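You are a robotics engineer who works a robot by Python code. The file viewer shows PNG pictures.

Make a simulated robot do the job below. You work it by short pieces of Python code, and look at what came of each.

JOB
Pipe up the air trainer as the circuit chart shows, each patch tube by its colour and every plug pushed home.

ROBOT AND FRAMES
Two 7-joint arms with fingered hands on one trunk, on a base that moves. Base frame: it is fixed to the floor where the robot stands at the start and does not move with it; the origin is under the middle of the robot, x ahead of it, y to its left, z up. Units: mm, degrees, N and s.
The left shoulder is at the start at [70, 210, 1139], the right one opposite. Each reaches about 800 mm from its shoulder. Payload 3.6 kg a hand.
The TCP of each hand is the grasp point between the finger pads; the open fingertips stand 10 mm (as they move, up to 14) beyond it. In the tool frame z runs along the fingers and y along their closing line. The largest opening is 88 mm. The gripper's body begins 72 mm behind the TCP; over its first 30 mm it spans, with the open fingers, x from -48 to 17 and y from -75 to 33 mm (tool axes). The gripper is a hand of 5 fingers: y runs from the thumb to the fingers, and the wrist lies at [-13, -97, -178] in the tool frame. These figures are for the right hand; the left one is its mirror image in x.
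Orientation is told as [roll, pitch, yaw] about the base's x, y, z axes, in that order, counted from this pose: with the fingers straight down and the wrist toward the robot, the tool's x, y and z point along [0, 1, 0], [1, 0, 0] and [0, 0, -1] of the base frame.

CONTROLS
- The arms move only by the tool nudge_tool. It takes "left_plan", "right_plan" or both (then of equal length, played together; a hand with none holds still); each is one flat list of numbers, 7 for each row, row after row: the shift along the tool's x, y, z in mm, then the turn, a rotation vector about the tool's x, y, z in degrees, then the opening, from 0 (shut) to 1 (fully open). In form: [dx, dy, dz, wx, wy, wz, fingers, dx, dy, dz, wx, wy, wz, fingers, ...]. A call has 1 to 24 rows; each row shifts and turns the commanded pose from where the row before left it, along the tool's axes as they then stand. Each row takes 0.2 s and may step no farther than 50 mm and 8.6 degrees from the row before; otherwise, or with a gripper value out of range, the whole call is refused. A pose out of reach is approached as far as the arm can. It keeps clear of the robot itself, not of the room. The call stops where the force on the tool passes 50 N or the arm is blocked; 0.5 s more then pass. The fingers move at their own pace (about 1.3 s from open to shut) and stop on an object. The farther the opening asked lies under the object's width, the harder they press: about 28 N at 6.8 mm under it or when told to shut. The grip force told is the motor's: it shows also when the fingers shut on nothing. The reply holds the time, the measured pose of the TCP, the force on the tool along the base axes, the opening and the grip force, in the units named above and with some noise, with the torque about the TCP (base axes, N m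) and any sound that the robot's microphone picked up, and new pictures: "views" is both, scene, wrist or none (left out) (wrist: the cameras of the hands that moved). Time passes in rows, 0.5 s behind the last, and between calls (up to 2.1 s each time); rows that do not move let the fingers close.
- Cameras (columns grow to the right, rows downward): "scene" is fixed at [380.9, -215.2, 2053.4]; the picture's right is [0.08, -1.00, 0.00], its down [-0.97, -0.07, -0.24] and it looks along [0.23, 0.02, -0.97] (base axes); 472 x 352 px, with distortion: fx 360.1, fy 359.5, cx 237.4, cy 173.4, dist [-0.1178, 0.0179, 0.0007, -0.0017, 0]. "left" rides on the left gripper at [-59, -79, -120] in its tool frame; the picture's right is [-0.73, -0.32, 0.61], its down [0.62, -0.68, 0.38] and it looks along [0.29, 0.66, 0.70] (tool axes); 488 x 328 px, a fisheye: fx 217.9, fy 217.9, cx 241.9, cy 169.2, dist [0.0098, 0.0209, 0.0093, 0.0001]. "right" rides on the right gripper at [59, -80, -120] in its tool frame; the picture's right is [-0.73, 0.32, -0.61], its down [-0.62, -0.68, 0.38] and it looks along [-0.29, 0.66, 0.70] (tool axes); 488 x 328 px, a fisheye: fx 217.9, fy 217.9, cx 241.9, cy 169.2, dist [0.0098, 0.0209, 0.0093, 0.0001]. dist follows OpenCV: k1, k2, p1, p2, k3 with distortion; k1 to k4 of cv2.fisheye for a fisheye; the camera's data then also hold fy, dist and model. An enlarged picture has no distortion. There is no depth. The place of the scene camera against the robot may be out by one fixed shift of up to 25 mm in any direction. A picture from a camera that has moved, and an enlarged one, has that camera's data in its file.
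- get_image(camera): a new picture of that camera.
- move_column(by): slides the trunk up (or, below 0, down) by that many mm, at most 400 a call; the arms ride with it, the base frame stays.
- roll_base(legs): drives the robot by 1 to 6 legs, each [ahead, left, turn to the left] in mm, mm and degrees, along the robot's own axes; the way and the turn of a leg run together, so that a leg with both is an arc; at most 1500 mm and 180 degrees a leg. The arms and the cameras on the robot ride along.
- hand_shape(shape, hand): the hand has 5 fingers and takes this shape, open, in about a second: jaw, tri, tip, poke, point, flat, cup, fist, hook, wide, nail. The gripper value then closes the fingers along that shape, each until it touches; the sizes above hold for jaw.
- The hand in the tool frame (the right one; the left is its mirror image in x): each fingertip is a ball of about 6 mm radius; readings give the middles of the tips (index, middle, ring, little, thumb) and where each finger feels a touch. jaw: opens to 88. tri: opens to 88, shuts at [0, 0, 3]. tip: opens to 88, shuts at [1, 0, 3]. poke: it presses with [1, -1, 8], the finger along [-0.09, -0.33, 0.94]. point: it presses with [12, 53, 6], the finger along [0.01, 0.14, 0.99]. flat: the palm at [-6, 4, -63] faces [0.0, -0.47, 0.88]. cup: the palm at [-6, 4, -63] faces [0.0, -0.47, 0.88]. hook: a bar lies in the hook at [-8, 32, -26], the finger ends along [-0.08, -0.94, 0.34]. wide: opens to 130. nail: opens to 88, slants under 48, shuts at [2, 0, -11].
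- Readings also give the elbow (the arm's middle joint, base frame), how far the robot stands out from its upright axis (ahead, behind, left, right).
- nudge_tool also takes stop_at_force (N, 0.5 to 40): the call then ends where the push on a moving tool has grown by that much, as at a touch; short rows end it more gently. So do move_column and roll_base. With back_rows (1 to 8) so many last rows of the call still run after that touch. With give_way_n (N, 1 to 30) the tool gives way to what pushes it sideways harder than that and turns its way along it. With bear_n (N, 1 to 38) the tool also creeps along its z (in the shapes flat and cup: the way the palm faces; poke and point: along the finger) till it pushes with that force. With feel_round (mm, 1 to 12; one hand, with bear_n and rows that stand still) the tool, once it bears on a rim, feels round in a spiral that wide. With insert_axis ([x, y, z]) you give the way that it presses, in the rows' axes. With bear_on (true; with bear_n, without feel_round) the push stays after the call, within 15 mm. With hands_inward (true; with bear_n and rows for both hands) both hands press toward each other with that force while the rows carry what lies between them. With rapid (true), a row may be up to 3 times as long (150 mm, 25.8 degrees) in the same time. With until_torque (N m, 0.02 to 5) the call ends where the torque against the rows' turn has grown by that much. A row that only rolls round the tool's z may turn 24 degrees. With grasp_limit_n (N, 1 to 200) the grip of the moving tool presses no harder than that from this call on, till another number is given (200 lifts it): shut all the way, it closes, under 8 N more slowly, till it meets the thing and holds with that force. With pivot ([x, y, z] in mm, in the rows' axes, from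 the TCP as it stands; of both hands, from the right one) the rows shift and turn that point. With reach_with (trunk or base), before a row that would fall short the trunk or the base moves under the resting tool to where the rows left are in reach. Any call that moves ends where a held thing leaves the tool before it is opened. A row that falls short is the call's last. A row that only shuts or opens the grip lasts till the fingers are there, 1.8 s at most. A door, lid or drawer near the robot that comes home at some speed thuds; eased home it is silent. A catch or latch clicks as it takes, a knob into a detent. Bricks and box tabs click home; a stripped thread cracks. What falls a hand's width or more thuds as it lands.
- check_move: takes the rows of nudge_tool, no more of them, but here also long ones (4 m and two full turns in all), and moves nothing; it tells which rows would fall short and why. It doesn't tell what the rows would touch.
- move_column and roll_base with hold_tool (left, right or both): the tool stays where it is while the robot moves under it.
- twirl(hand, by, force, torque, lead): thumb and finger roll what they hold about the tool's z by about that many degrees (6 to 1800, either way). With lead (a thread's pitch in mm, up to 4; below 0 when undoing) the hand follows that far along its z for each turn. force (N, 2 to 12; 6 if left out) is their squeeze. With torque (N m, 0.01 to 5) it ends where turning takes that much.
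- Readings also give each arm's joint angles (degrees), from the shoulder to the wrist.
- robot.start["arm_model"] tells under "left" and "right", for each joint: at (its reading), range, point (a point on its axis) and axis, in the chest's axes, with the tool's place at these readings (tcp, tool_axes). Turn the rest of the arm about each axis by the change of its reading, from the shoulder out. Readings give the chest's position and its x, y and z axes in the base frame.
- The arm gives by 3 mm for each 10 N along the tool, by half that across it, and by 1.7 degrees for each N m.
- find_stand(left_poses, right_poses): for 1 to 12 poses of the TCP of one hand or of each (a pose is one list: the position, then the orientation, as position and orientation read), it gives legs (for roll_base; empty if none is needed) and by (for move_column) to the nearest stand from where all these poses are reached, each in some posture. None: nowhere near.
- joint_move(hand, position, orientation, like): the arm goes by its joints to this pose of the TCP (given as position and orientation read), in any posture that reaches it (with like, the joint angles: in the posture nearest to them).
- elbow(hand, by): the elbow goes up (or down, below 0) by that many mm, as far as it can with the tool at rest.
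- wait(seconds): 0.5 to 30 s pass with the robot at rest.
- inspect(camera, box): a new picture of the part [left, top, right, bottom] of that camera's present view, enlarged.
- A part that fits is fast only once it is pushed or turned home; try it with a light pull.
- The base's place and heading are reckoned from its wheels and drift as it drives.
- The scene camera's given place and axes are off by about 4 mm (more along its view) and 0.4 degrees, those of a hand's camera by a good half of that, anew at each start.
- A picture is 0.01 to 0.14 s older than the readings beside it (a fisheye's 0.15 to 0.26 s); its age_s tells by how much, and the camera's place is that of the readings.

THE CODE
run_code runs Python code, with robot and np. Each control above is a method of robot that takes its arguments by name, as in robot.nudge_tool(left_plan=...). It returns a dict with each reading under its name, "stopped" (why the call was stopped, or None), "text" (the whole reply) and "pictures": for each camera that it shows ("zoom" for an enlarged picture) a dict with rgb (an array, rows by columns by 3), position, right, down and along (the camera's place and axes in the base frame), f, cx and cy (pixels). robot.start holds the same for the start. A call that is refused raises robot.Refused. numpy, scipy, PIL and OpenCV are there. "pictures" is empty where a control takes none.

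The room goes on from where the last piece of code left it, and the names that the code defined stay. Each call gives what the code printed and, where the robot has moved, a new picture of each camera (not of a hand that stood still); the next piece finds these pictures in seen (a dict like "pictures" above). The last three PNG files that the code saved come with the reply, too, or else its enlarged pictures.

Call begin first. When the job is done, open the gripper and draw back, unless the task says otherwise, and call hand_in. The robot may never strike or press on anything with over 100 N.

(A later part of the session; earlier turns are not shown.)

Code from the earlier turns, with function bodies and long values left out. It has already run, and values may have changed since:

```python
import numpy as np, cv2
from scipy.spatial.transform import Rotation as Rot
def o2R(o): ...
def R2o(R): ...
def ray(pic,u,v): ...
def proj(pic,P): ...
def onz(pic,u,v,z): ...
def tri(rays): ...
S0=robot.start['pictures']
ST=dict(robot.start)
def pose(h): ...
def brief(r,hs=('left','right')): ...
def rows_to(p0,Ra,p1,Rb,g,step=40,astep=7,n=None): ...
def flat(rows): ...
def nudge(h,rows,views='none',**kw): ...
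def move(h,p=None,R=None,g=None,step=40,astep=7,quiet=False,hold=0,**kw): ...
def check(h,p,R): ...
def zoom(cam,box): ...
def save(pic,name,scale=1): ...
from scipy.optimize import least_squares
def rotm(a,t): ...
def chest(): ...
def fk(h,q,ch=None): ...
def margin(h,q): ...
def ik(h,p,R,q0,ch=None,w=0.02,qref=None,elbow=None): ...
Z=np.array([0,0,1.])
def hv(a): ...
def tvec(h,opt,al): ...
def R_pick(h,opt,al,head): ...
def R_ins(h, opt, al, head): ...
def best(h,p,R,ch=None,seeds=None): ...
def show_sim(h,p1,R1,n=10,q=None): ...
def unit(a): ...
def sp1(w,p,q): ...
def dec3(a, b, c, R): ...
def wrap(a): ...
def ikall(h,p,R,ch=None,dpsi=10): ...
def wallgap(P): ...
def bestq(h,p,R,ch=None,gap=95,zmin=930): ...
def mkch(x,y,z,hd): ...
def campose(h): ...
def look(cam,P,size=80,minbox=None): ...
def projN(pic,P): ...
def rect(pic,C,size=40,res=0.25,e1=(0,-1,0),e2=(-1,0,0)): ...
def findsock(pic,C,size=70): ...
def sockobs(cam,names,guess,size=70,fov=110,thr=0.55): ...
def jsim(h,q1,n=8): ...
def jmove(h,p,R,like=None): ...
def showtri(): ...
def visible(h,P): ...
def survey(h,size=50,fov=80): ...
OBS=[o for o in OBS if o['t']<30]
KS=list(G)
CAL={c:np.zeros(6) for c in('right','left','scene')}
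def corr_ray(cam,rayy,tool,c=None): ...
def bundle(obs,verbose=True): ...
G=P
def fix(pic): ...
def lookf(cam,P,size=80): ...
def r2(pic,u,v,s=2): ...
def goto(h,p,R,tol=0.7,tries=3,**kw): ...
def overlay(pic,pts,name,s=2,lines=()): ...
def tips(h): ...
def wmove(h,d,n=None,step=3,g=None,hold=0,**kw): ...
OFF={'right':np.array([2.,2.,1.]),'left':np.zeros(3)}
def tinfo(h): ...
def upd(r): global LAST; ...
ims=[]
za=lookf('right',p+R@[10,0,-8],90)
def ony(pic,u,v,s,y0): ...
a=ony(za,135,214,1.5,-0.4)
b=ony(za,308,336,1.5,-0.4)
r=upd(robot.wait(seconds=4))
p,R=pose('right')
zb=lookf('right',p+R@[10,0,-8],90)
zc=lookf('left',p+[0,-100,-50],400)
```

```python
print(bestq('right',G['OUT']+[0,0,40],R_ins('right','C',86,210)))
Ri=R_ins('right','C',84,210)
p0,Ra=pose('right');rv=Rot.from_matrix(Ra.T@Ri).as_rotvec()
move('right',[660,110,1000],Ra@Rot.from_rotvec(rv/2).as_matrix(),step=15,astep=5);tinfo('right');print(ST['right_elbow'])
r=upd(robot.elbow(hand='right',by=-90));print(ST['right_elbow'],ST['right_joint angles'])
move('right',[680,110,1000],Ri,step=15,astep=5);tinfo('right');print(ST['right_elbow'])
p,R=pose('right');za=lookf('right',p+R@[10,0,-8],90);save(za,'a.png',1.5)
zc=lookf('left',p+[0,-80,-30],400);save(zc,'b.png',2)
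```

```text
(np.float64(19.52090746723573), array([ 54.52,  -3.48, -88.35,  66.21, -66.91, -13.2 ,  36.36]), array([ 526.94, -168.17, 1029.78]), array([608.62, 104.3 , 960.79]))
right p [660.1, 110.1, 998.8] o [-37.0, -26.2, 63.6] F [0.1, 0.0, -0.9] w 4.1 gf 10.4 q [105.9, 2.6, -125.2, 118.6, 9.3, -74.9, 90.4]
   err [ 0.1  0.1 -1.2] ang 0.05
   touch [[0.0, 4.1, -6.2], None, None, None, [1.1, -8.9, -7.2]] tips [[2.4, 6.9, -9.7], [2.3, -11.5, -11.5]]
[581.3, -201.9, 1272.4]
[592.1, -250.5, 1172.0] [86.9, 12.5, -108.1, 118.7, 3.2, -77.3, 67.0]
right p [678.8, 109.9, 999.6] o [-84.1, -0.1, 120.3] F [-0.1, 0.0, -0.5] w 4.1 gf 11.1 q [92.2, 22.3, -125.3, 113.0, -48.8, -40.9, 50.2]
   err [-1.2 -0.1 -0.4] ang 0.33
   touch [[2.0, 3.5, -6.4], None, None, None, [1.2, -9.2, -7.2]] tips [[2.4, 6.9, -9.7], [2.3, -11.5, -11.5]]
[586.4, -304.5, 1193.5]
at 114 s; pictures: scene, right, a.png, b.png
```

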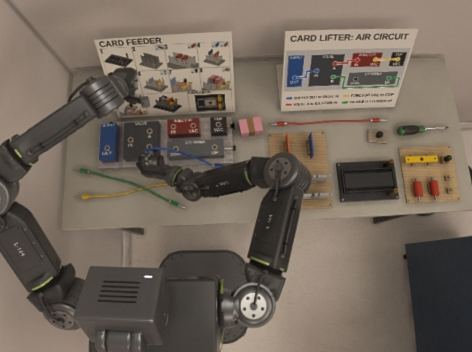

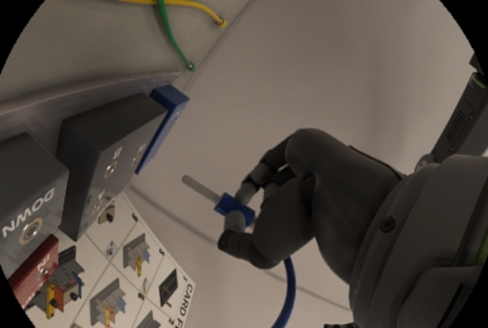

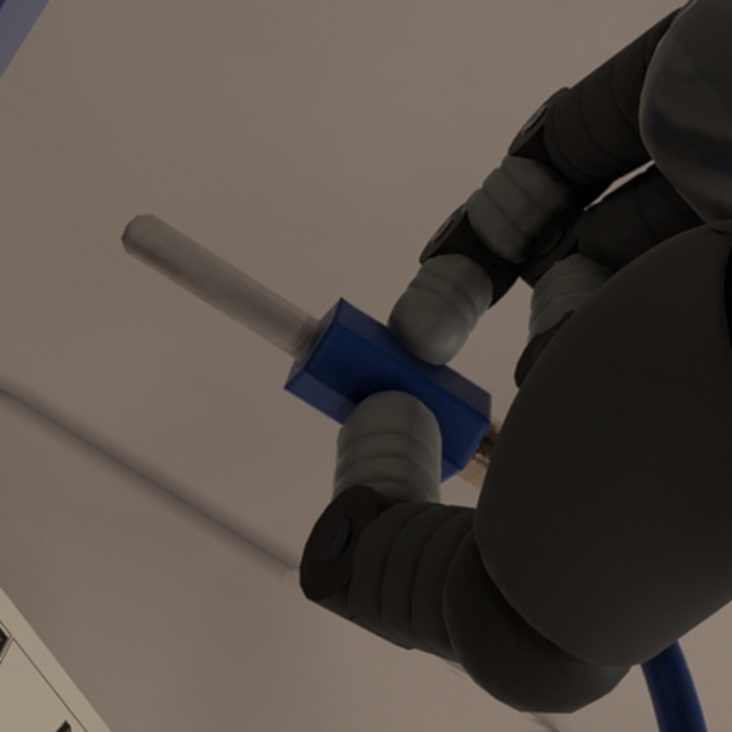

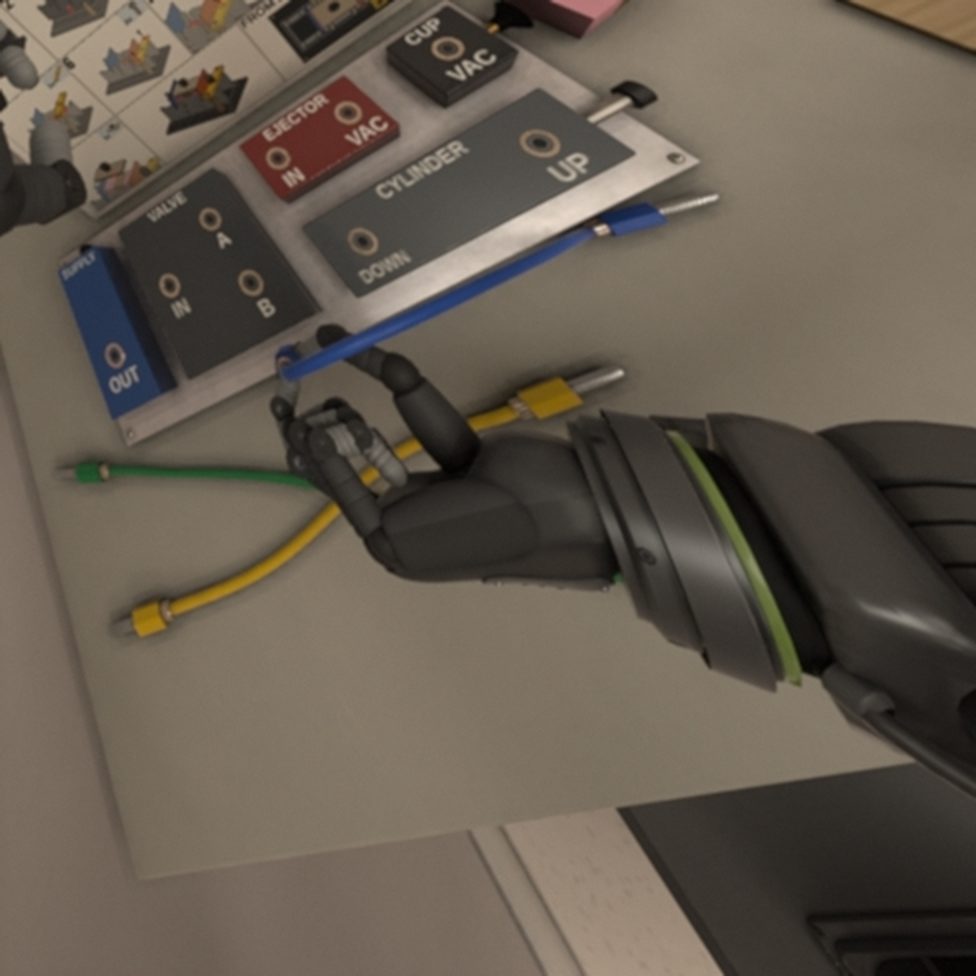

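```python
def fm(b): return '--' if b is None else '%2d'%b[0]
hds=list(range(0,360,30));print(' '*28,' '.join('%3d'%h for h in hds))
for cz in(1197,1300):
  ch=(np.r_[chest()[0][:2],cz],chest()[1])
  for h in('right','left'):
    for P in([630,60,848],[560,150,848],[640,-150,848]):
        print('%-5s %d %-17s'%(h,cz,P),' '.join(' '+fm(bestq(h,P,R_pick(h,'C',82,hd),ch)) for hd in hds))
print('left inserts',list(range(130,250,20)))
for k in('OUT','IN','A','B','EIN','VAC','CUP','UP'):
    print('   ',k,[fm(bestq('left',G[k]+[0,0,25],R_ins('left','C',82,hd))) for hd in range(130,250,20)])
```

```text
0  30  60  90 120 150 180 210 240 270 300 330
right 1197 [630, 60, 848]     --   2   9  15  27  42  40  29  10  --  --  --
right 1197 [560, 150, 848]    --  --  --   5  19  31  31  24   9  --  --  --
right 1197 [640, -150, 848]    1   3   3  16  21  31  35  21  11   2   2   1
left  1197 [630, 60, 848]      4   1  --  --   6  21  35  21  15  20   9   7
left  1197 [560, 150, 848]     2   4   4   8  11   2  --  --   3   3   2  --
left  1197 [640, -150, 848]   --  --  --  --  --  12  25  31  28  14   1  --
right 1300 [630, 60, 848]     --   1   8  16  32  44  39  26   2  --  --  --
right 1300 [560, 150, 848]    --  --  --   6  22  31  28  18  --  --  --  --
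right 1300 [640, -150, 848]    3   3  12  23  36  46  42  25  11   5   3   4
left  1300 [630, 60, 848]      2   2  --  --   7  21  37  47  36  24  11   4
left  1300 [560, 150, 848]    --   3   7   9  14  24   2  10  20  22  15   6
left  1300 [640, -150, 848]   --  --  --  --  --  --  18  27  27  16   2  --
left inserts [130, 150, 170, 190, 210, 230]
    OUT ['--', '--', '22', '37', '29', '29']
    IN ['--', '11', '34', '38', '33', '34']
    A [' 1', '23', '48', '43', '41', '29']
    B [' 5', '23', '40', '31', '30', '28']
    EIN [' 8', '44', '56', '49', '37', '20']
    VAC ['14', '49', '51', '46', '30', '15']
    CUP ['12', '36', '37', '31', '19', ' 3']
    UP ['39', '48', '46', '36', '21', ' 6']
at 114 s; pictures: none, as the robot has not moved
```

```python
def cam_in_tool(h):
    c=campose(h);p,R=pose(h)
    return R.T@(c['position']-p),R.T@np.array([c['right'],c['down'],c['along']]).T
def obs_pose(h,T,az,el,dist,roll,off=35,offv=0):
    cpos,cR=cam_in_tool(h)
    C=np.array(T,float)+dist*(np.cos(np.radians(el))*hv(az)+np.sin(np.radians(el))*Z)
    f=unit(T-C);rt=unit(np.cross(f,Z));dn=np.cross(f,rt)
    W=np.array([rt,dn,f]).T@rotm(Z,np.radians(roll))
    W=W@rotm([0,1,0],np.radians(-off if h=='left' else off))@rotm([1,0,0],np.radians(offv))
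    R=W@cR.T;U,_,Vt=np.linalg.svd(R);R=U@Vt
    return C-R@cpos,R
def handpts(h,p,R):
    s=1 if h=='right' else -1
    L=[(0,0,0,12),(0,35,-25,15),(-35,25,-35,15),(0,-40,-25,15),(-12,5,-70,38),(-13,-45,-105,40),(-13,-97,-178,58),(59,-80,-120,28)]
    return [(p+R@np.array([s*a,b,c]),r) for a,b,c,r in L]
def room_clear(pts):
    m=1e9
    for P,r in pts:
        m=min(m,wallgap(P)-r)
        if P[0]>430-r: m=min(m,P[2]-r-(900 if P[0]>640 else 860))
        if P[2]<1130: m=min(m,(850-0.125*P[1]+max(0,P[2]-860)*0.3)-P[0]-r+30)
    return m
def hh_clear(a,b): return min(np.linalg.norm(P-Q)-r-s for P,r in a for Q,s in b)
Tg=G['OUT']+[0,0,25];rp=handpts('right',G['OUT']+[0,0,60],R_ins('right','C',84,200))
res=[]
for az in(140,155,170):
  for el in(15,28):
    for dist in(200,260):
      for roll in range(0,360,30):
        p,R=obs_pose('left',Tg,az,el,dist,roll);hp=handpts('left',p,R)
        c1=room_clear(hp);c2=hh_clear(hp,rp)
        if c1<35 or c2<40: continue
        b=bestq('left',p,R,gap=110)
        if b is not None and b[0]>8: res.append((b[0],az,el,dist,roll,c1,c2,p,b))
for a in sorted(res,key=lambda a:-a[0])[:14]: print(int(a[0]),a[1:5],int(a[5]),int(a[6]),a[7].round(0),a[8][1].round(0),a[8][2].round(0))
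```

```text
9 (170, 28, 260, 90) 42 52 [ 640.  319. 1060.] [  1.  19.  29. 134.  60. -67. -71.] [258. 292. 912.]
at 114 s; pictures: none, as the robot has not moved
```

```python
def plugpic(h,name='a.png',size=70,c=(19,0,-4)):
    p,R=pose(h);s=1 if h=='right' else -1
    z=lookf(h,p+R@(np.array(c)*[s,1,1]),size)
    im=cv2.resize(np.asarray(z['rgb'],np.uint8),None,fx=2,fy=2,interpolation=cv2.INTER_CUBIC)
    im=(255*(im/255.)**0.6).astype(np.uint8)
    if name: save(im,name)
    return z
zp=plugpic('right');print(zp['f'],zp['rgb'].shape)
```

```text
943.0 (488, 488, 3)
at 114 s; pictures: a.png
```

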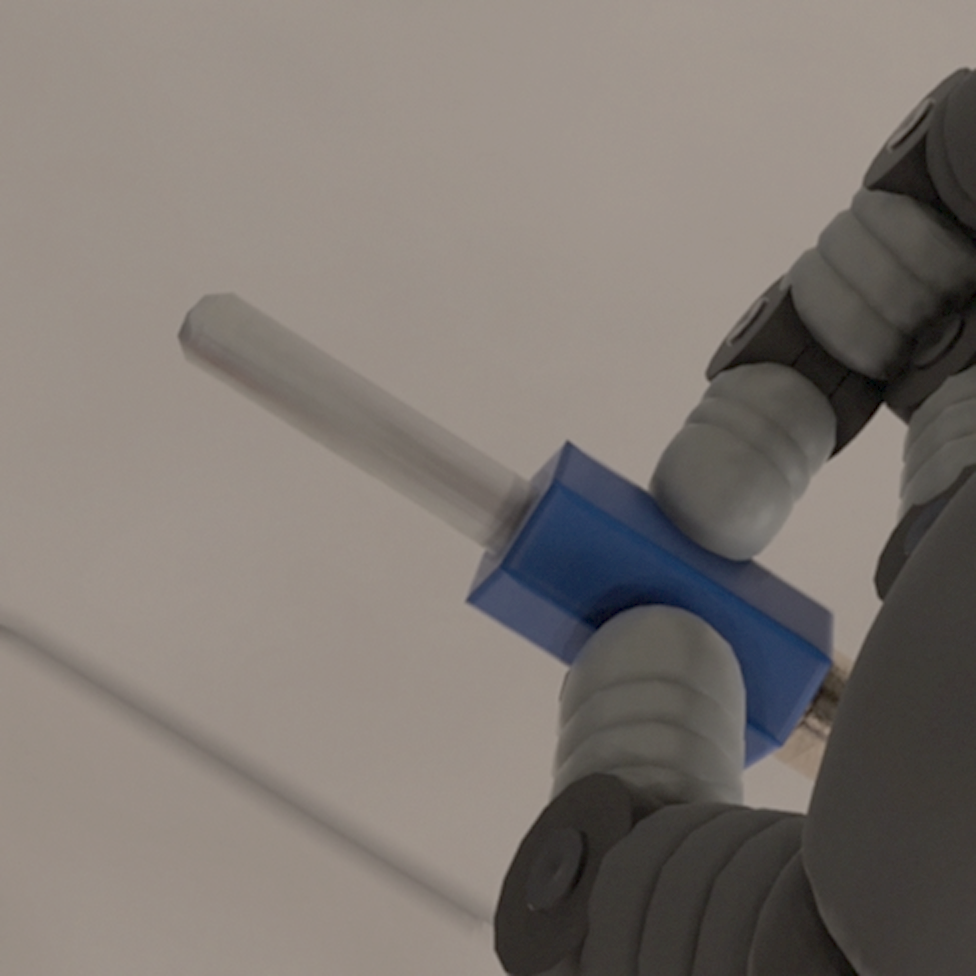

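```python
DIM=dict(Rh=7.5,L=26.,Lp=30.,rp=3.)
def plug_model(x,h):
    s=1 if h=='right' else -1
    F=x[:3];al,yw,ro=np.radians(x[3:6])
    t=np.array([s*np.sin(al)*np.cos(yw),np.sin(yw),np.cos(al)*np.cos(yw)])
    e1=unit(np.array([0,1,0.])-t*t[1]);e2=np.cross(t,e1)*s
    return F,t,np.cos(ro)*e1+np.sin(ro)*e2,-np.sin(ro)*e1+np.cos(ro)*e2
def fitplug(pic,h,Fc,Rc,tip=None,edges=(),free=False,name='b.png',s=2,x0=None,prior=True):
    p,R=pic['tool'];sg=1 if h=='right' else -1
    def pj(Q): return (proj(pic,p+R@Q)+.5)*s-.5
    def pts(x,D):
        F,t,e1,e2=plug_model(x,h)
        ring=[D['Rh']*(np.cos(k*np.pi/3)*e1+np.sin(k*np.pi/3)*e2) for k in range(6)]
        return F,t,ring
    cp=R.T@(pic['position']-p)
    def f(x,sgn):
        D=dict(DIM)
        if free: D.update(Rh=x[6],Lp=x[7],rp=x[8])
        F,t,ring=pts(x,D);e=[]
        for k,uv in Fc.items(): e+=list((pj(F+ring[(sgn*k)%6])-uv)/2)
        for k,uv in Rc.items(): e+=list((pj(F-D['L']*t+ring[(sgn*k)%6])-uv)/2)
        if tip is not None: e+=list((pj(F+D['Lp']*t)-tip)/2)
        for uv in edges:
            o,d=r2(pic,*uv,s);o=R.T@(o-p);d=R.T@d;n=unit(np.cross(d,t));e.append((abs((F-o)@n)-D['rp'])/0.12)
        if prior: e+=[(F[1]-OFF[h][1]+2)/4,x[4]/10]
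        return np.array(e)
    bs=None
    for sgn in(1,-1):
        for ro in(-60,0,60):
            xx=np.r_[sg*17,0,-3,85,0,ro] if x0 is None else np.r_[x0[:5],ro]
            if free: xx=np.r_[xx,7.5,30,3]
            r=least_squares(f,xx,args=(sgn,))
            F,t,ring=pts(r.x,DIM)
            ks=sorted(Fc);mid=sum(ring[(sgn*k)%6] for k in ks)
            if mid@(cp-F)<0: continue
            if bs is None or r.cost<bs[0].cost: bs=(r,sgn)
    r,sgn=bs;F,t,ring=pts(r.x,DIM)
    cov=np.linalg.inv(r.jac.T@r.jac)
    print('x',r.x,'sd',np.sqrt(np.diag(cov)),'rms',np.sqrt(np.mean(r.fun**2)).round(2));print('tip',F+DIM['Lp']*t,'t',t)
    W=lambda Q:p+R@Q
    ln=[(W(F+ring[k]),W(F+ring[(k+1)%6])) for k in range(6)]+[(W(F+a),W(F+a-DIM['L']*t)) for a in ring]+[(W(F),W(F+DIM['Lp']*t))]
    if name: overlay(pic,[W(F+DIM['Lp']*t)],name,lines=ln)
    return F,t
a=dict(Fc={0:(568,441),1:(557,483),2:(501,567),3:(467,601)},Rc={0:(832,616),1:(831,661),2:(781,744)},tip=(193,314),edges=[(234,294),(528,481),(185,357),(487,549)])
fitplug(zp,'right',**a,free=True,name=None)
F,t=fitplug(zp,'right',**a)
```

```text
x [ 14.72   0.83   5.    78.64   1.61 -29.41   7.39  30.08   3.06] sd [0.4  0.54 0.84 0.94 0.6  0.94 0.1  0.36 0.07] rms 0.51
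tip [44.12  1.68 10.9 ] t [0.98 0.03 0.2 ]
x [ 14.75   0.8    4.98  78.8    1.57 -29.15] sd [0.16 0.24 0.36 0.65 0.41 0.9 ] rms 0.64
tip [44.17  1.62 10.8 ] t [0.98 0.03 0.19]
at 114 s; pictures: b.png
```

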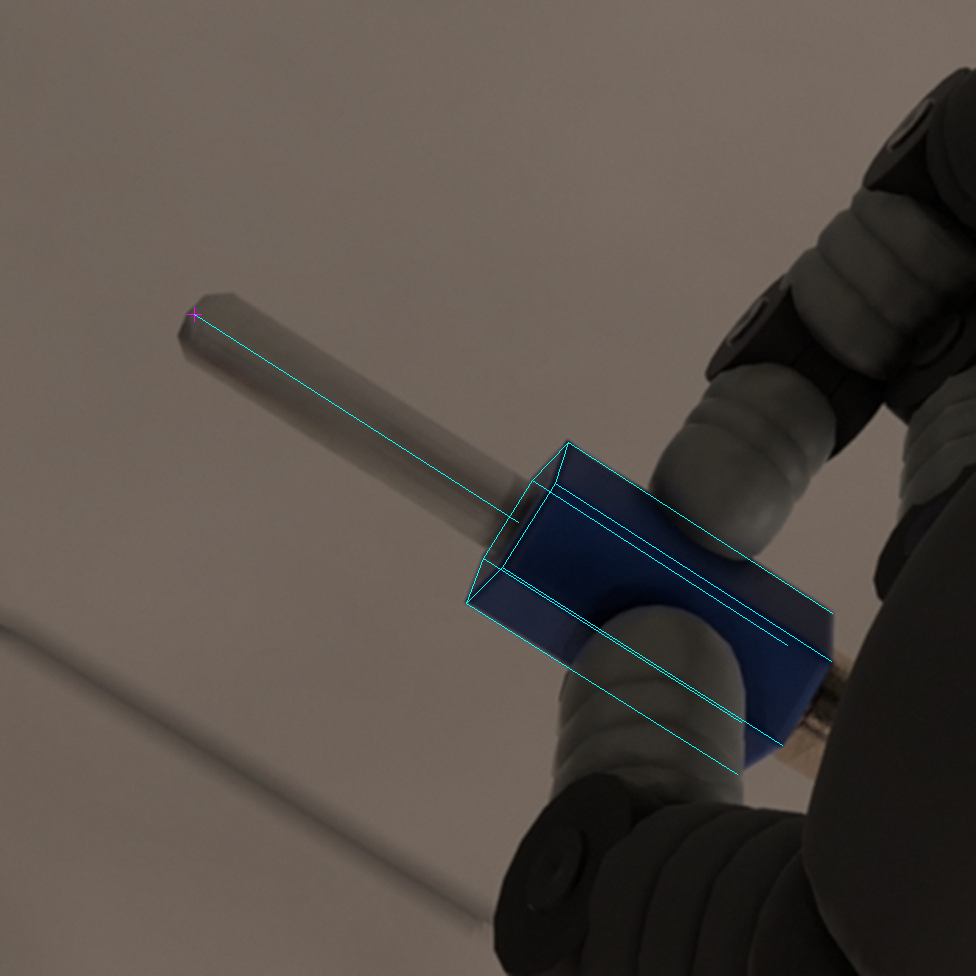

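```python
p,R=zp['tool'];print(R.T@(zp['position']-p),R.T@zp['right'],R.T@zp['down'],R.T@zp['along'],zp['cx'],zp['cy'])
print(cam_in_tool('right'))
r=upd(robot.wait(seconds=0.5));brief(r,('right',));tinfo('right')
zp2=plugpic('right',None);p,R=zp2['tool'];print(R.T@(zp2['position']-p))
tc=[np.array(ST['right_touch'][i]) for i in(0,4)]
overlay(zp2,[t_+R@OFF['right'] for t_ in tips('right')]+[p+R@(c+OFF['right']) for c in tc],'a.png')
zl=lookf('left',p+R@F,60)
W=lambda Q:p+R@Q
overlay(zl,[W(F+30*t),W(F-26*t),W(F-34*t)]+[t_+R@OFF['right'] for t_ in tips('right')],'b.png')
```

```text
[  60.95  -77.39 -117.26] [-0.73  0.32 -0.61] [-0.62 -0.68  0.38] [-0.29  0.66  0.7 ] 356.9 121.2
(array([  59.9 ,  -77.91, -120.16]), array([[-0.73, -0.62, -0.29],
       [ 0.32, -0.68,  0.66],
       [-0.61,  0.38,  0.7 ]]))
right p [678.9, 110.2, 999.9] o [-84.1, -0.2, 120.3] F [-0.2, 0.0, -0.2] w 4.1 gf 11.1 q [92.3, 22.2, -125.3, 113.0, -48.8, -40.9, 50.2]
   touch [[2.0, 3.9, -6.2], None, None, None, [1.1, -9.2, -6.5]] tips [[2.4, 6.9, -9.7], [2.3, -11.5, -11.5]]
[  60.93  -77.51 -117.4 ]
at 114 s; pictures: scene, a.png, b.png
```

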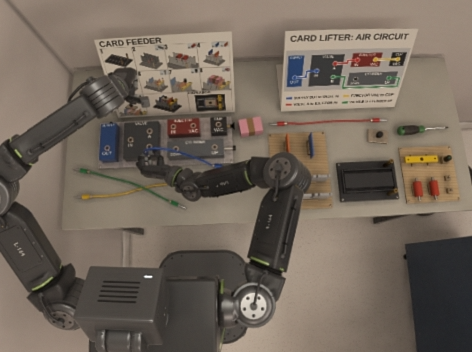

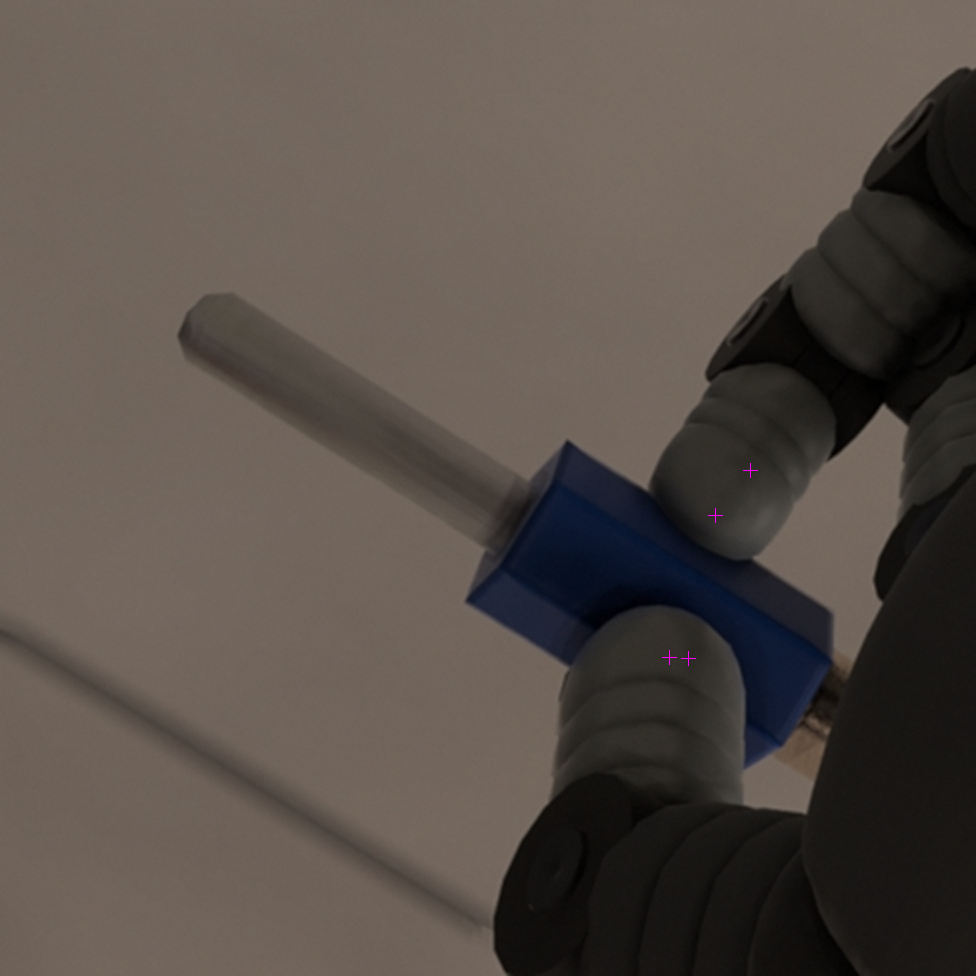

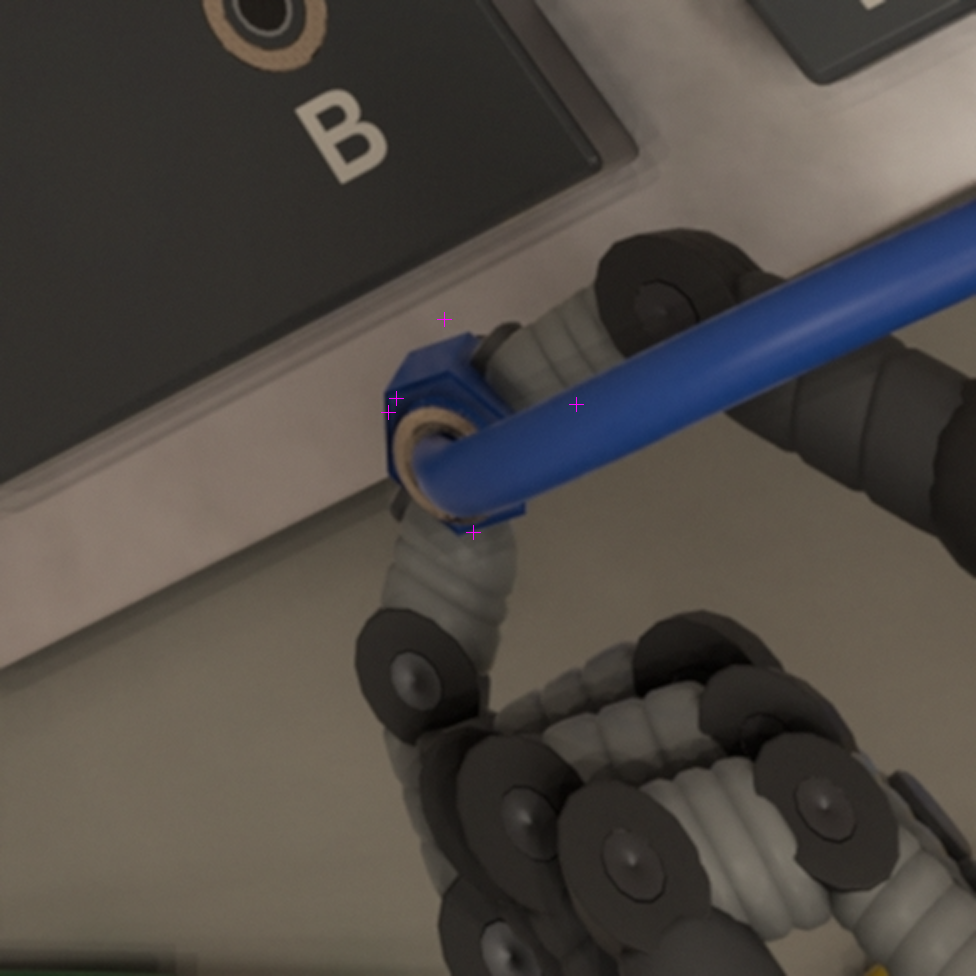

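```python
print('B in left view',(proj(zl,G['B'])+.5)*2-.5)
Ri=R_ins('right','C',80,200)
cs=[]
for P_ in([690,90,1040],[720,170,1020],[720,250,1010]):
    move('right',P_,Ri,step=15,astep=5);print(ST['right_elbow']);tinfo('right')
    upd(robot.wait(seconds=0.5))
    c=campose('right')
    ks=[k for k in G if visible('right',G[k]) and np.linalg.norm(G[k]-c['position'])<260]
    cs.append(sockobs('right',ks,G,size=56,fov=70))
save(np.hstack(cs),'a.png')
P,C,V=bundle(OBS)
```

```text
B in left view [252.52 -12.92]
right p [689.3, 90.3, 1039.2] o [-80.1, 0.0, 109.8] F [0.2, -0.5, -0.3] w 4.7 gf 11.0 q [101.2, 22.6, -124.8, 120.6, -26.1, -48.1, 41.5]
   err [-0.7  0.3 -0.8] ang 0.22
[579.9, -307.7, 1237.9]
   touch [[5.5, 3.7, -6.7], None, None, None, [3.4, -8.7, -7.1]] tips [[3.7, 7.1, -9.9], [3.0, -11.8, -11.1]]
right B score 0.74 [7.12 5.38 0.  ]
right EIN score 0.57 [10.12  1.88  0.  ]
right p [719.7, 170.1, 1020.9] o [-80.1, 0.0, 109.8] F [-0.4, -1.0, 0.0] w 4.7 gf 10.7 q [92.0, 10.9, -116.9, 102.0, -22.5, -42.3, 36.9]
   err [-0.3  0.1  0.9] ang 0.22
[591.5, -244.1, 1196.8]
   touch [[5.3, 3.7, -6.3], None, None, None, [3.1, -9.8, -6.4]] tips [[3.7, 7.1, -9.9], [3.0, -11.8, -11.9]]
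right OUT score 0.57 [6.38 7.62 0.  ]
right IN score 0.67 [8.38 4.62 0.  ]
right A score 0.59 [10.12  1.62  0.  ]
right B score 0.74 [7.62 1.38 0.  ]
right p [720.9, 249.3, 1011.1] o [-80.0, 0.0, 110.3] F [-0.1, -0.3, -0.4] w 4.7 gf 11.5 q [86.2, -2.2, -112.8, 85.7, -19.1, -38.7, 33.0]
   err [ 0.9 -0.7  1.1] ang 0.3
[582.3, -173.7, 1169.3]
   touch [[5.8, 4.3, -6.2], None, None, None, [2.1, -9.0, -7.1]] tips [[3.7, 7.1, -9.9], [2.4, -11.8, -11.0]]
right OUT score 0.70 [5.88 4.88 0.  ]
right IN score 0.67 [7.62 1.12 0.  ]
rms 0.42599292029823477
{'OUT': array([711.63, 272.88, 899.22]), 'IN': array([746.33, 196.57, 899.22]), 'A': array([782.06, 135.45, 899.22]), 'B': array([726.5 , 128.51, 899.22]), 'EIN': array([803.97,  56.42, 899.22]), 'VAC': array([812.43, -10.98, 899.22]), 'CUP': array([823.05, -96.48, 899.22]), 'DOWN': array([725.63,  37.65, 899.22]), 'UP': array([741.72, -91.42, 899.22])}
{'right': array([ 1.35,  0.32, -2.69,  0.11, -0.01,  0.07]), 'left': array([-0.42, -6.79, -8.44,  0.26, -0.24,  0.  ]), 'scene': array([-0.05, 14.04, -8.41,  0.26,  0.04,  0.19])}
('left', 18.3) [-0.02 -0.1  -0.1   0.02 -0.02  0.  ]
('right', 24.0) [ 0.15  0.35 -0.08 -0.06  0.01 -0.04]
('right', 26.4) [ 0.14  0.14  0.26 -0.02  0.01  0.  ]
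('right', 29.2) [-0.23 -0.37  0.02  0.06 -0.06  0.01]
('right', 41.9) [-0.08 -0.51 -0.15  0.03 -0.01  0.05]
('right', 44.4) [-0.77 -0.18 -0.1   0.02 -0.04 -0.02]
('right', 47.5) [0.11 0.06 0.44 0.07 0.04 0.06]
('right', 116.4) [ 0.32 -0.07  0.1  -0.    0.02 -0.06]
('right', 119.2) [ 0.26  0.6  -0.55 -0.08  0.03  0.02]
('right', 121.4) [-0.14  0.05 -0.08 -0.02 -0.01 -0.01]
at 121 s; pictures: scene, right, a.png
```

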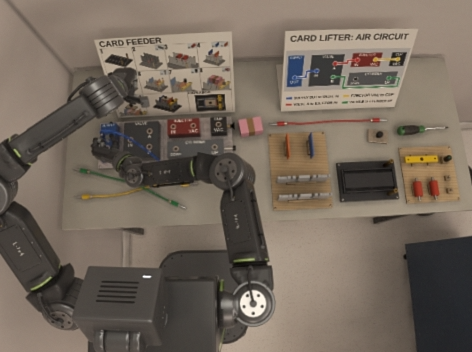

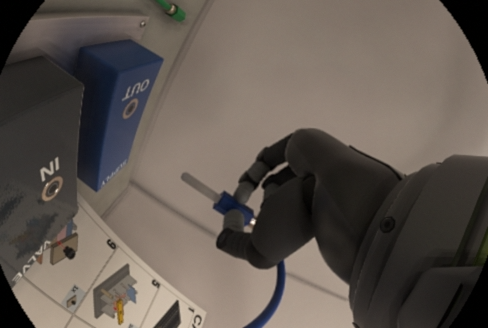

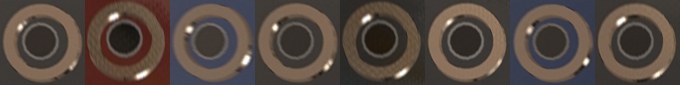

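```python
CAX={h:cam_in_tool(h)[1][:,2] for h in('right','left')}
def bundle2(obs,foc=False,verbose=True):
    views=sorted({(o['cam'],o['t']) for o in obs if o['cam']!='scene'});cams=('right','left','scene')
    def unpack(x):
        P={k:np.r_[x[2*i:2*i+2],x[18]+x[-2]*(x[2*i+1]-100)/100+x[-1]*(x[2*i]-770)/100] for i,k in enumerate(KS)}
        C={c:x[19+6*i:25+6*i] for i,c in enumerate(cams)}
        V={v:x[37+6*i:43+6*i] for i,v in enumerate(views)}
        return P,C,V,dict(zip(cams,x[-5:-2]))
    def f(x):
        P,C,V,Kf=unpack(x);e=[]
        for o in obs:
            c=C[o['cam']]+V.get((o['cam'],o['t']),0);oo,d=o['ray']
            if foc:
                a=S0['scene']['along'] if o['cam']=='scene' else o['tool'][1]@CAX[o['cam']]
                n=np.cross(a,d);d=rotm(n,np.arcsin(np.linalg.norm(n))*Kf[o['cam']]/100)@d
            oo,d=corr_ray(o['cam'],(oo,d),o['tool'],c);w=P[o['k']]-oo
            e.append(np.cross(w,d)/(0.15+np.linalg.norm(w)*0.0003))
        for c in('right','left'):
            a=CAX[c];al=C[c][:3]@a;e.append(np.r_[(C[c][:3]-al*a)/3,al/10,C[c][3:]/.35])
        e.append(C['scene']/np.array([20]*3+[.6]*3))
        for v in views: e.append(V[v]/np.array([.4]*3+[.07]*3))
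        e.append(x[-5:-2]/1.0);e.append(x[-2:]/0.15)
        return np.concatenate(e)
    x0=np.r_[np.concatenate([G[k][:2] for k in KS]),898,np.zeros(18+6*len(views)+5)]
    s=least_squares(f,x0,loss='soft_l1');P,C,V,Kf=unpack(s.x)
    sd=np.sqrt(np.diag(np.linalg.inv(s.jac.T@s.jac)))
    if verbose:
        print('cost',s.cost,'OUT',P['OUT'],'UP',P['UP'],'sd',sd[[0,1,18]]);print(C,Kf,sd[19:25],sd[-5:])
    return P,C,V
P,C,V=bundle2(OBS);P2,C2,V2=bundle2(OBS,True)
zp=plugpic('right')
zc=lookf('left',[700,150,900],300);save(zc,'b.png',2)
```

```text
cost 15.991118591214711 OUT [711.14 272.14 899.73] UP [741.36 -92.06 899.71] sd [0.63 1.2  0.71]
{'right': array([ 1.22, -0.17, -3.51,  0.11, -0.04,  0.05]), 'left': array([-1.55, -9.08, -8.69,  0.04, -0.19, -0.02]), 'scene': array([-0.68, 13.89, -7.88,  0.23,  0.03,  0.21])} {'right': np.float64(-5.046904110503638e-21), 'left': np.float64(7.450224812338792e-21), 'scene': np.float64(1.3178131238356029e-20)} [0.49 0.69 0.93 0.07 0.1  0.09] [1.   1.   1.   0.12 0.14]
cost 15.550356133528057 OUT [711.16 271.95 899.79] UP [741.27 -92.01 899.84] sd [0.63 1.22 0.71]
{'right': array([ 1.14, -0.44, -3.87,  0.13,  0.01,  0.03]), 'left': array([-1.74, -9.79, -9.34,  0.06, -0.21, -0.01]), 'scene': array([-1.  , 13.55, -6.7 ,  0.25,  0.03,  0.21])} {'right': np.float64(-0.22241994867180476), 'left': np.float64(-0.2320210467929884), 'scene': np.float64(-0.17328489545266645)} [0.5  0.76 1.02 0.07 0.11 0.1 ] [0.25 0.72 0.87 0.12 0.14]
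at 121 s; pictures: a.png, b.png
```

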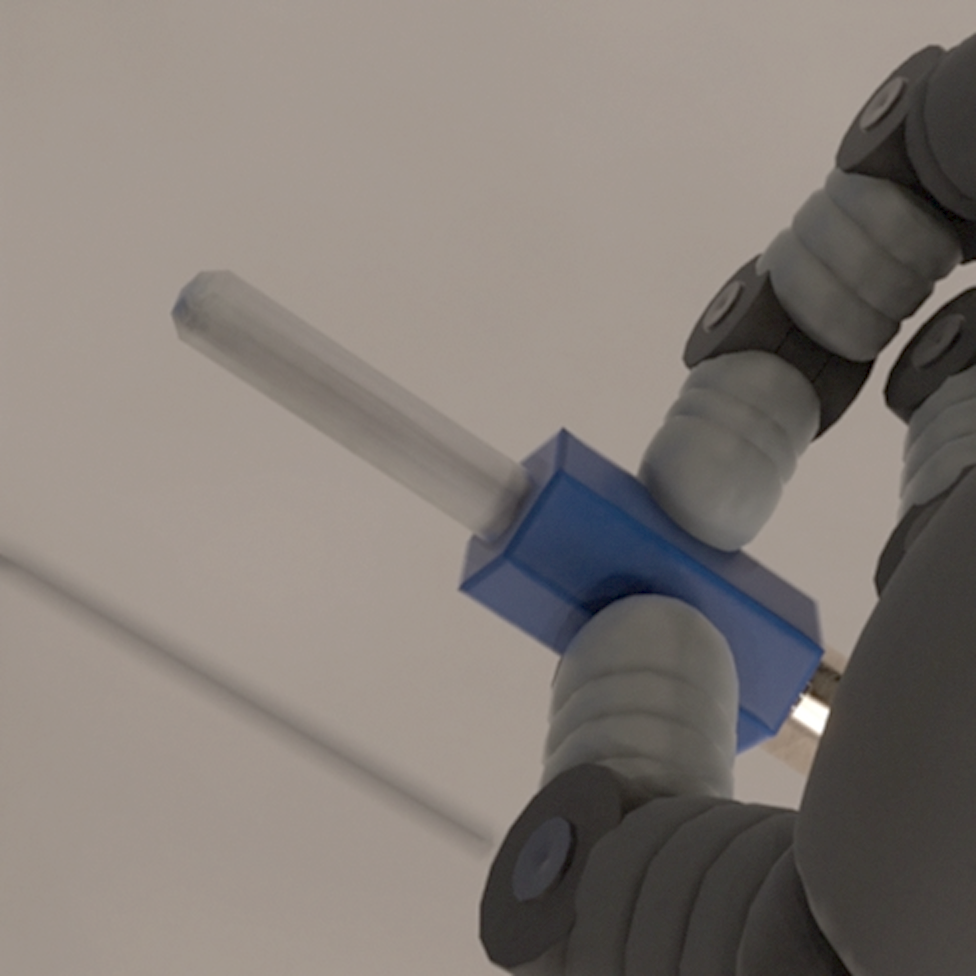

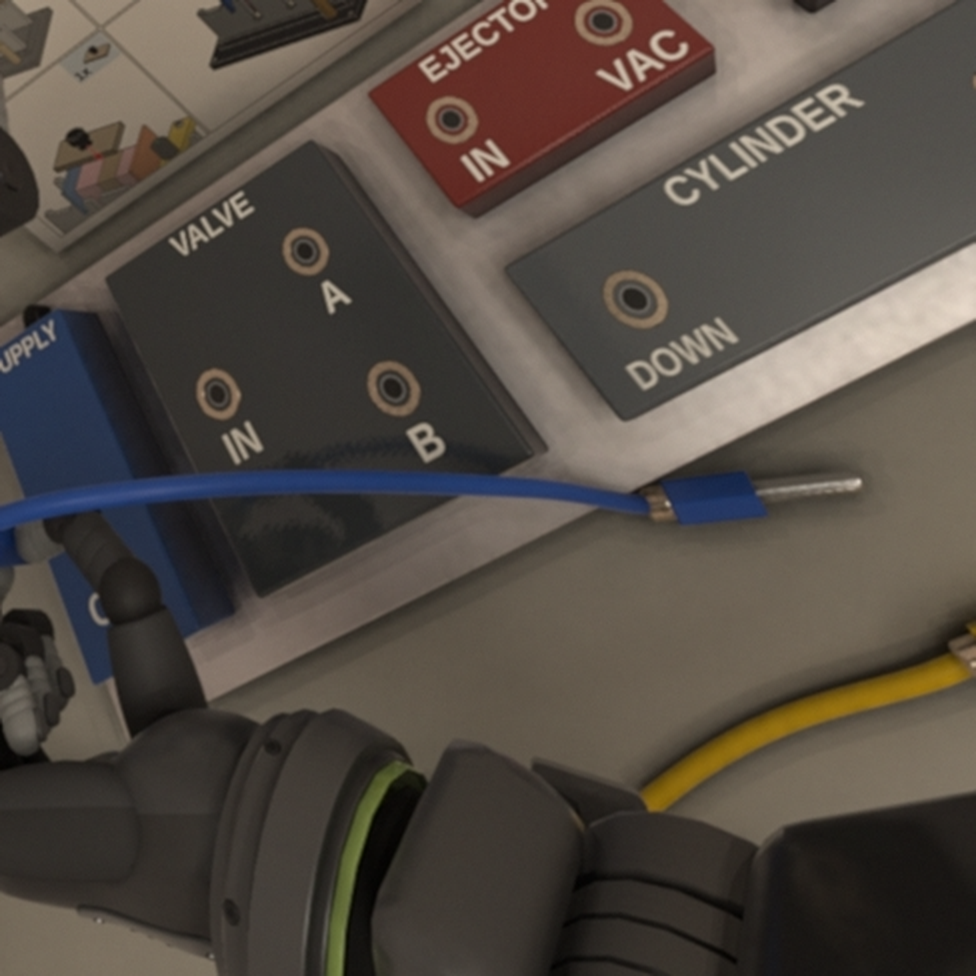

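```python
G=P;CAL.update(C);OFF['right']=np.array([1.,0.5,1.])
zp=plugpic('right',None)
F,t=fitplug(zp,'right',Fc={0:(563,428),1:(561,470),2:(505,554),3:(459,589)},Rc={0:(816,602),1:(824,653),2:(776,734)},tip=(187,294),edges=[(231,271),(524,466),(180,337),(474,535)],name=None)
def R_for(h,t,head):
    # tool orientation in which the held plug's axis t points straight down and the hand's back lies toward 'head'
    zt=np.array([0,0,1.]);a=unit(-(zt-t*(t@zt)));A=np.array([t,a,np.cross(t,a)]).T
    B=np.array([-Z,hv(head),np.cross(-Z,hv(head))]).T
    return B@A.T
def hover(h,k,F,t,head,hgt,d=(0,0,0),**kw):
    R=R_for(h,t,head);p=G[k]+np.array(d)+Z*hgt-R@(F+30*t)
    r=goto(h,p,R,**kw);p,R=pose(h);print('   tip-socket',p+R@(F+30*t)-G[k],'axis',R@t);return r
hover('right','OUT',F,t,200,20,step=10,astep=4,tries=2)
zp=plugpic('right')
p,R=pose('right');W=lambda Q:p+R@Q
zl=lookf('left',W(F),80);overlay(zl,[W(F+30*t),W(F),W(F-26*t),W(F-34*t),G['OUT']],'b.png')
```

```text
x [ 17.03  -1.99  -2.33  84.59  -0.62 -26.24] sd [0.17 0.27 0.41 0.61 0.39 0.86] rms 0.9
tip [46.9  -2.31  0.5 ] t [ 1.   -0.01  0.09]
right p [715.6, 276.3, 967.5] o [-84.4, -0.6, 109.7] F [-0.5, -0.6, 1.4] w 4.7 gf 11.0 q [67.6, -5.5, -101.3, 74.4, -33.3, -34.6, 22.8]
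   err [1.39 1.12 1.01] elbow [554.9, -158.9, 1076.7] gap 629
   tip-socket [ 1.23  1.07 21.02] axis [-0. -0. -1.]
at 124 s; pictures: scene, right, a.png, b.png
```

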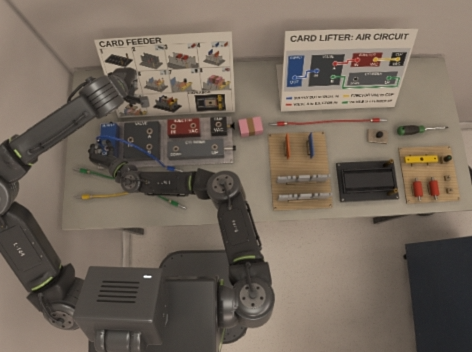

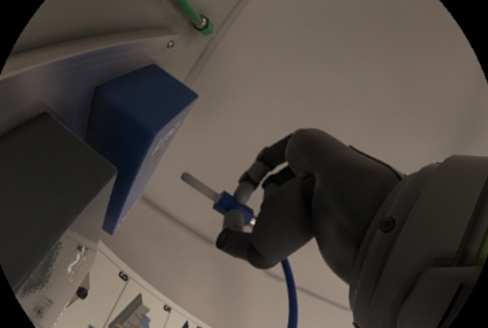

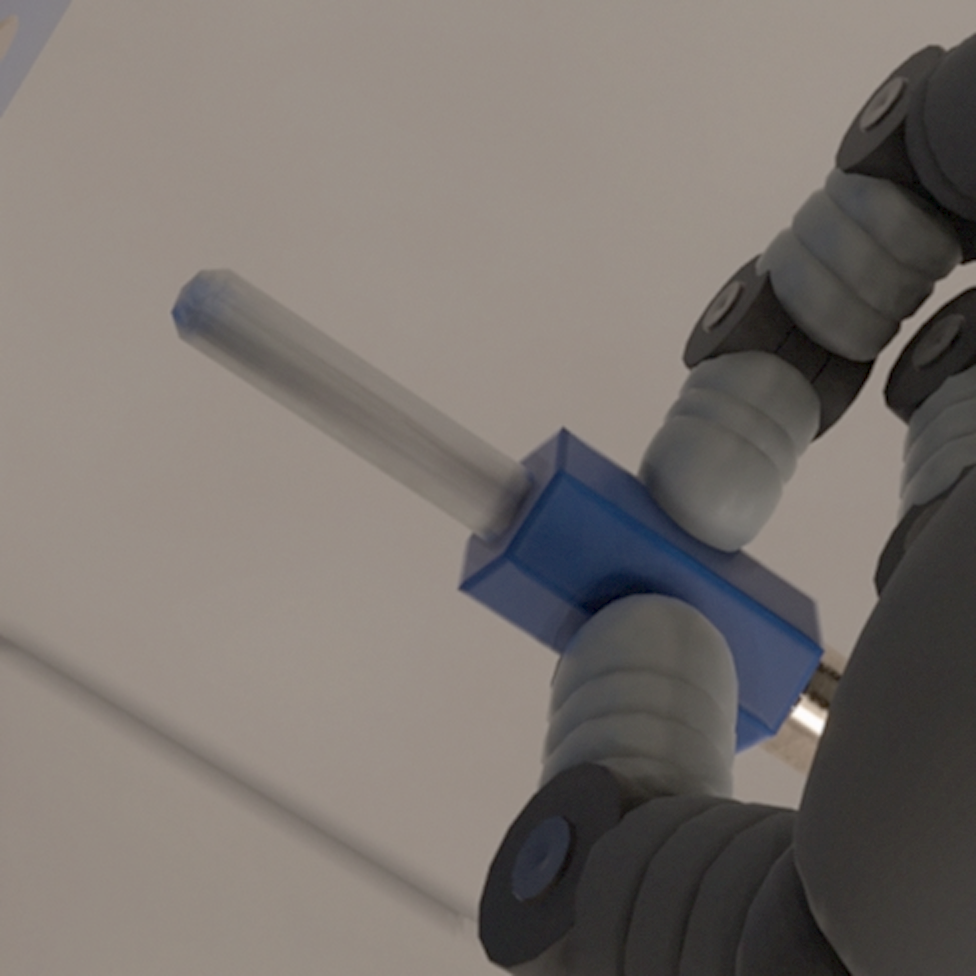

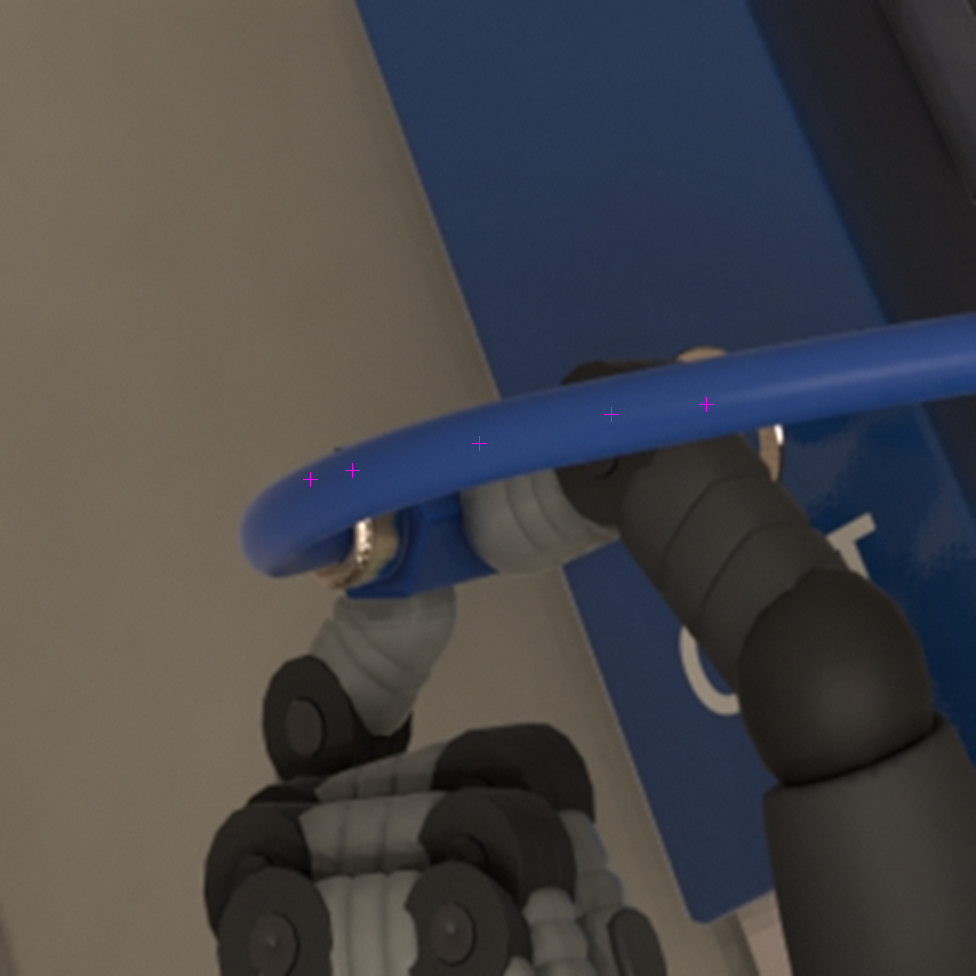

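```python
def sideview(h,k,F=None,t=None,name='a.png',zc=12,size=60,cam=None):
    z=lookf(cam or h,G[k]+Z*zc,size*1.15)
    d=G[k]-z['position'];d[2]=0;d=unit(d);e1=np.cross(d,Z);res=size/900
    C=G[k]+Z*zc
    im,_=rect(z,C,size,res,e1=e1,e2=-Z);im=(255*(im/255.)**0.6).astype(np.uint8)
    n=im.shape[0]
    cv2.line(im,(n//2,0),(n//2,n),(0,255,255),1)
    v=int(n/2+zc/res);cv2.line(im,(n//2-200,v),(n//2-160,v),(0,255,255),1);cv2.line(im,(n//2+160,v),(n//2+200,v),(0,255,255),1)
    if F is not None:
        p,R=pose(h)
        for Q in(F,F+30*t):
            o=z['position'];w=p+R@Q-o;w=o+w*((C-o)@d)/(w@d)-C
            cv2.drawMarker(im,(int(n/2+w@e1/res),int(n/2-w[2]/res)),(255,0,255),cv2.MARKER_CROSS,14,1)
    print('view dir',d,'right',e1,'px/mm',1/res,'cam',z['position'])
    if name: save(im,name)
    return im
sideview('right','OUT',F,t,zc=18,size=75)
n0=len(OBS)
c=sockobs('left',['IN','A','EIN','VAC','CUP','DOWN','UP'],G,size=60,fov=100)
for o in OBS[n0:]:
    oo,d=corr_ray('left',o['ray'],o['tool']);print(o['k'],oo+d*(G[o['k']][2]-oo[2])/d[2]-G[o['k']])
print(ST['left_position'],ST['left_orientation'],ST['chest position'],ST['chest axes'],ST['robot x, y, heading'])
```

```text
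view dir [0.62 0.79 0.  ] right [ 0.79 -0.62  0.  ] px/mm 12.0 cam [621.86 158.23 918.53]
left IN score 0.91 [4.62 0.62 0.  ]
left A score 0.91 [4.38 1.62 0.  ]
left EIN score 0.88 [3.62 2.88 0.  ]
left VAC score 0.88 [3.38 3.62 0.  ]
left CUP score 0.87 [2.88 5.38 0.  ]
left DOWN score 0.91 [4.88 3.12 0.  ]
left UP score 0.92 [4.38 5.38 0.  ]
IN [-3.5  -0.08  0.  ]
A [-3.03 -0.14  0.  ]
EIN [-3.28 -0.35  0.  ]
VAC [-3.28 -0.93  0.  ]
CUP [-3.46 -0.96  0.  ]
DOWN [-3.54 -0.5   0.  ]
UP [-3.64 -0.9   0.  ]
[771.2, 90.9, 1213.8] [-0.3, 0.0, 5.8] [196.6, -38.3, 1198.9] [[0.9949, 0.1011, -0.0032], [-0.1011, 0.9949, -0.0009], [0.0031, 0.0013, 1.0]] [195.4, -39.4, 5.7]
at 124 s; pictures: a.png
```

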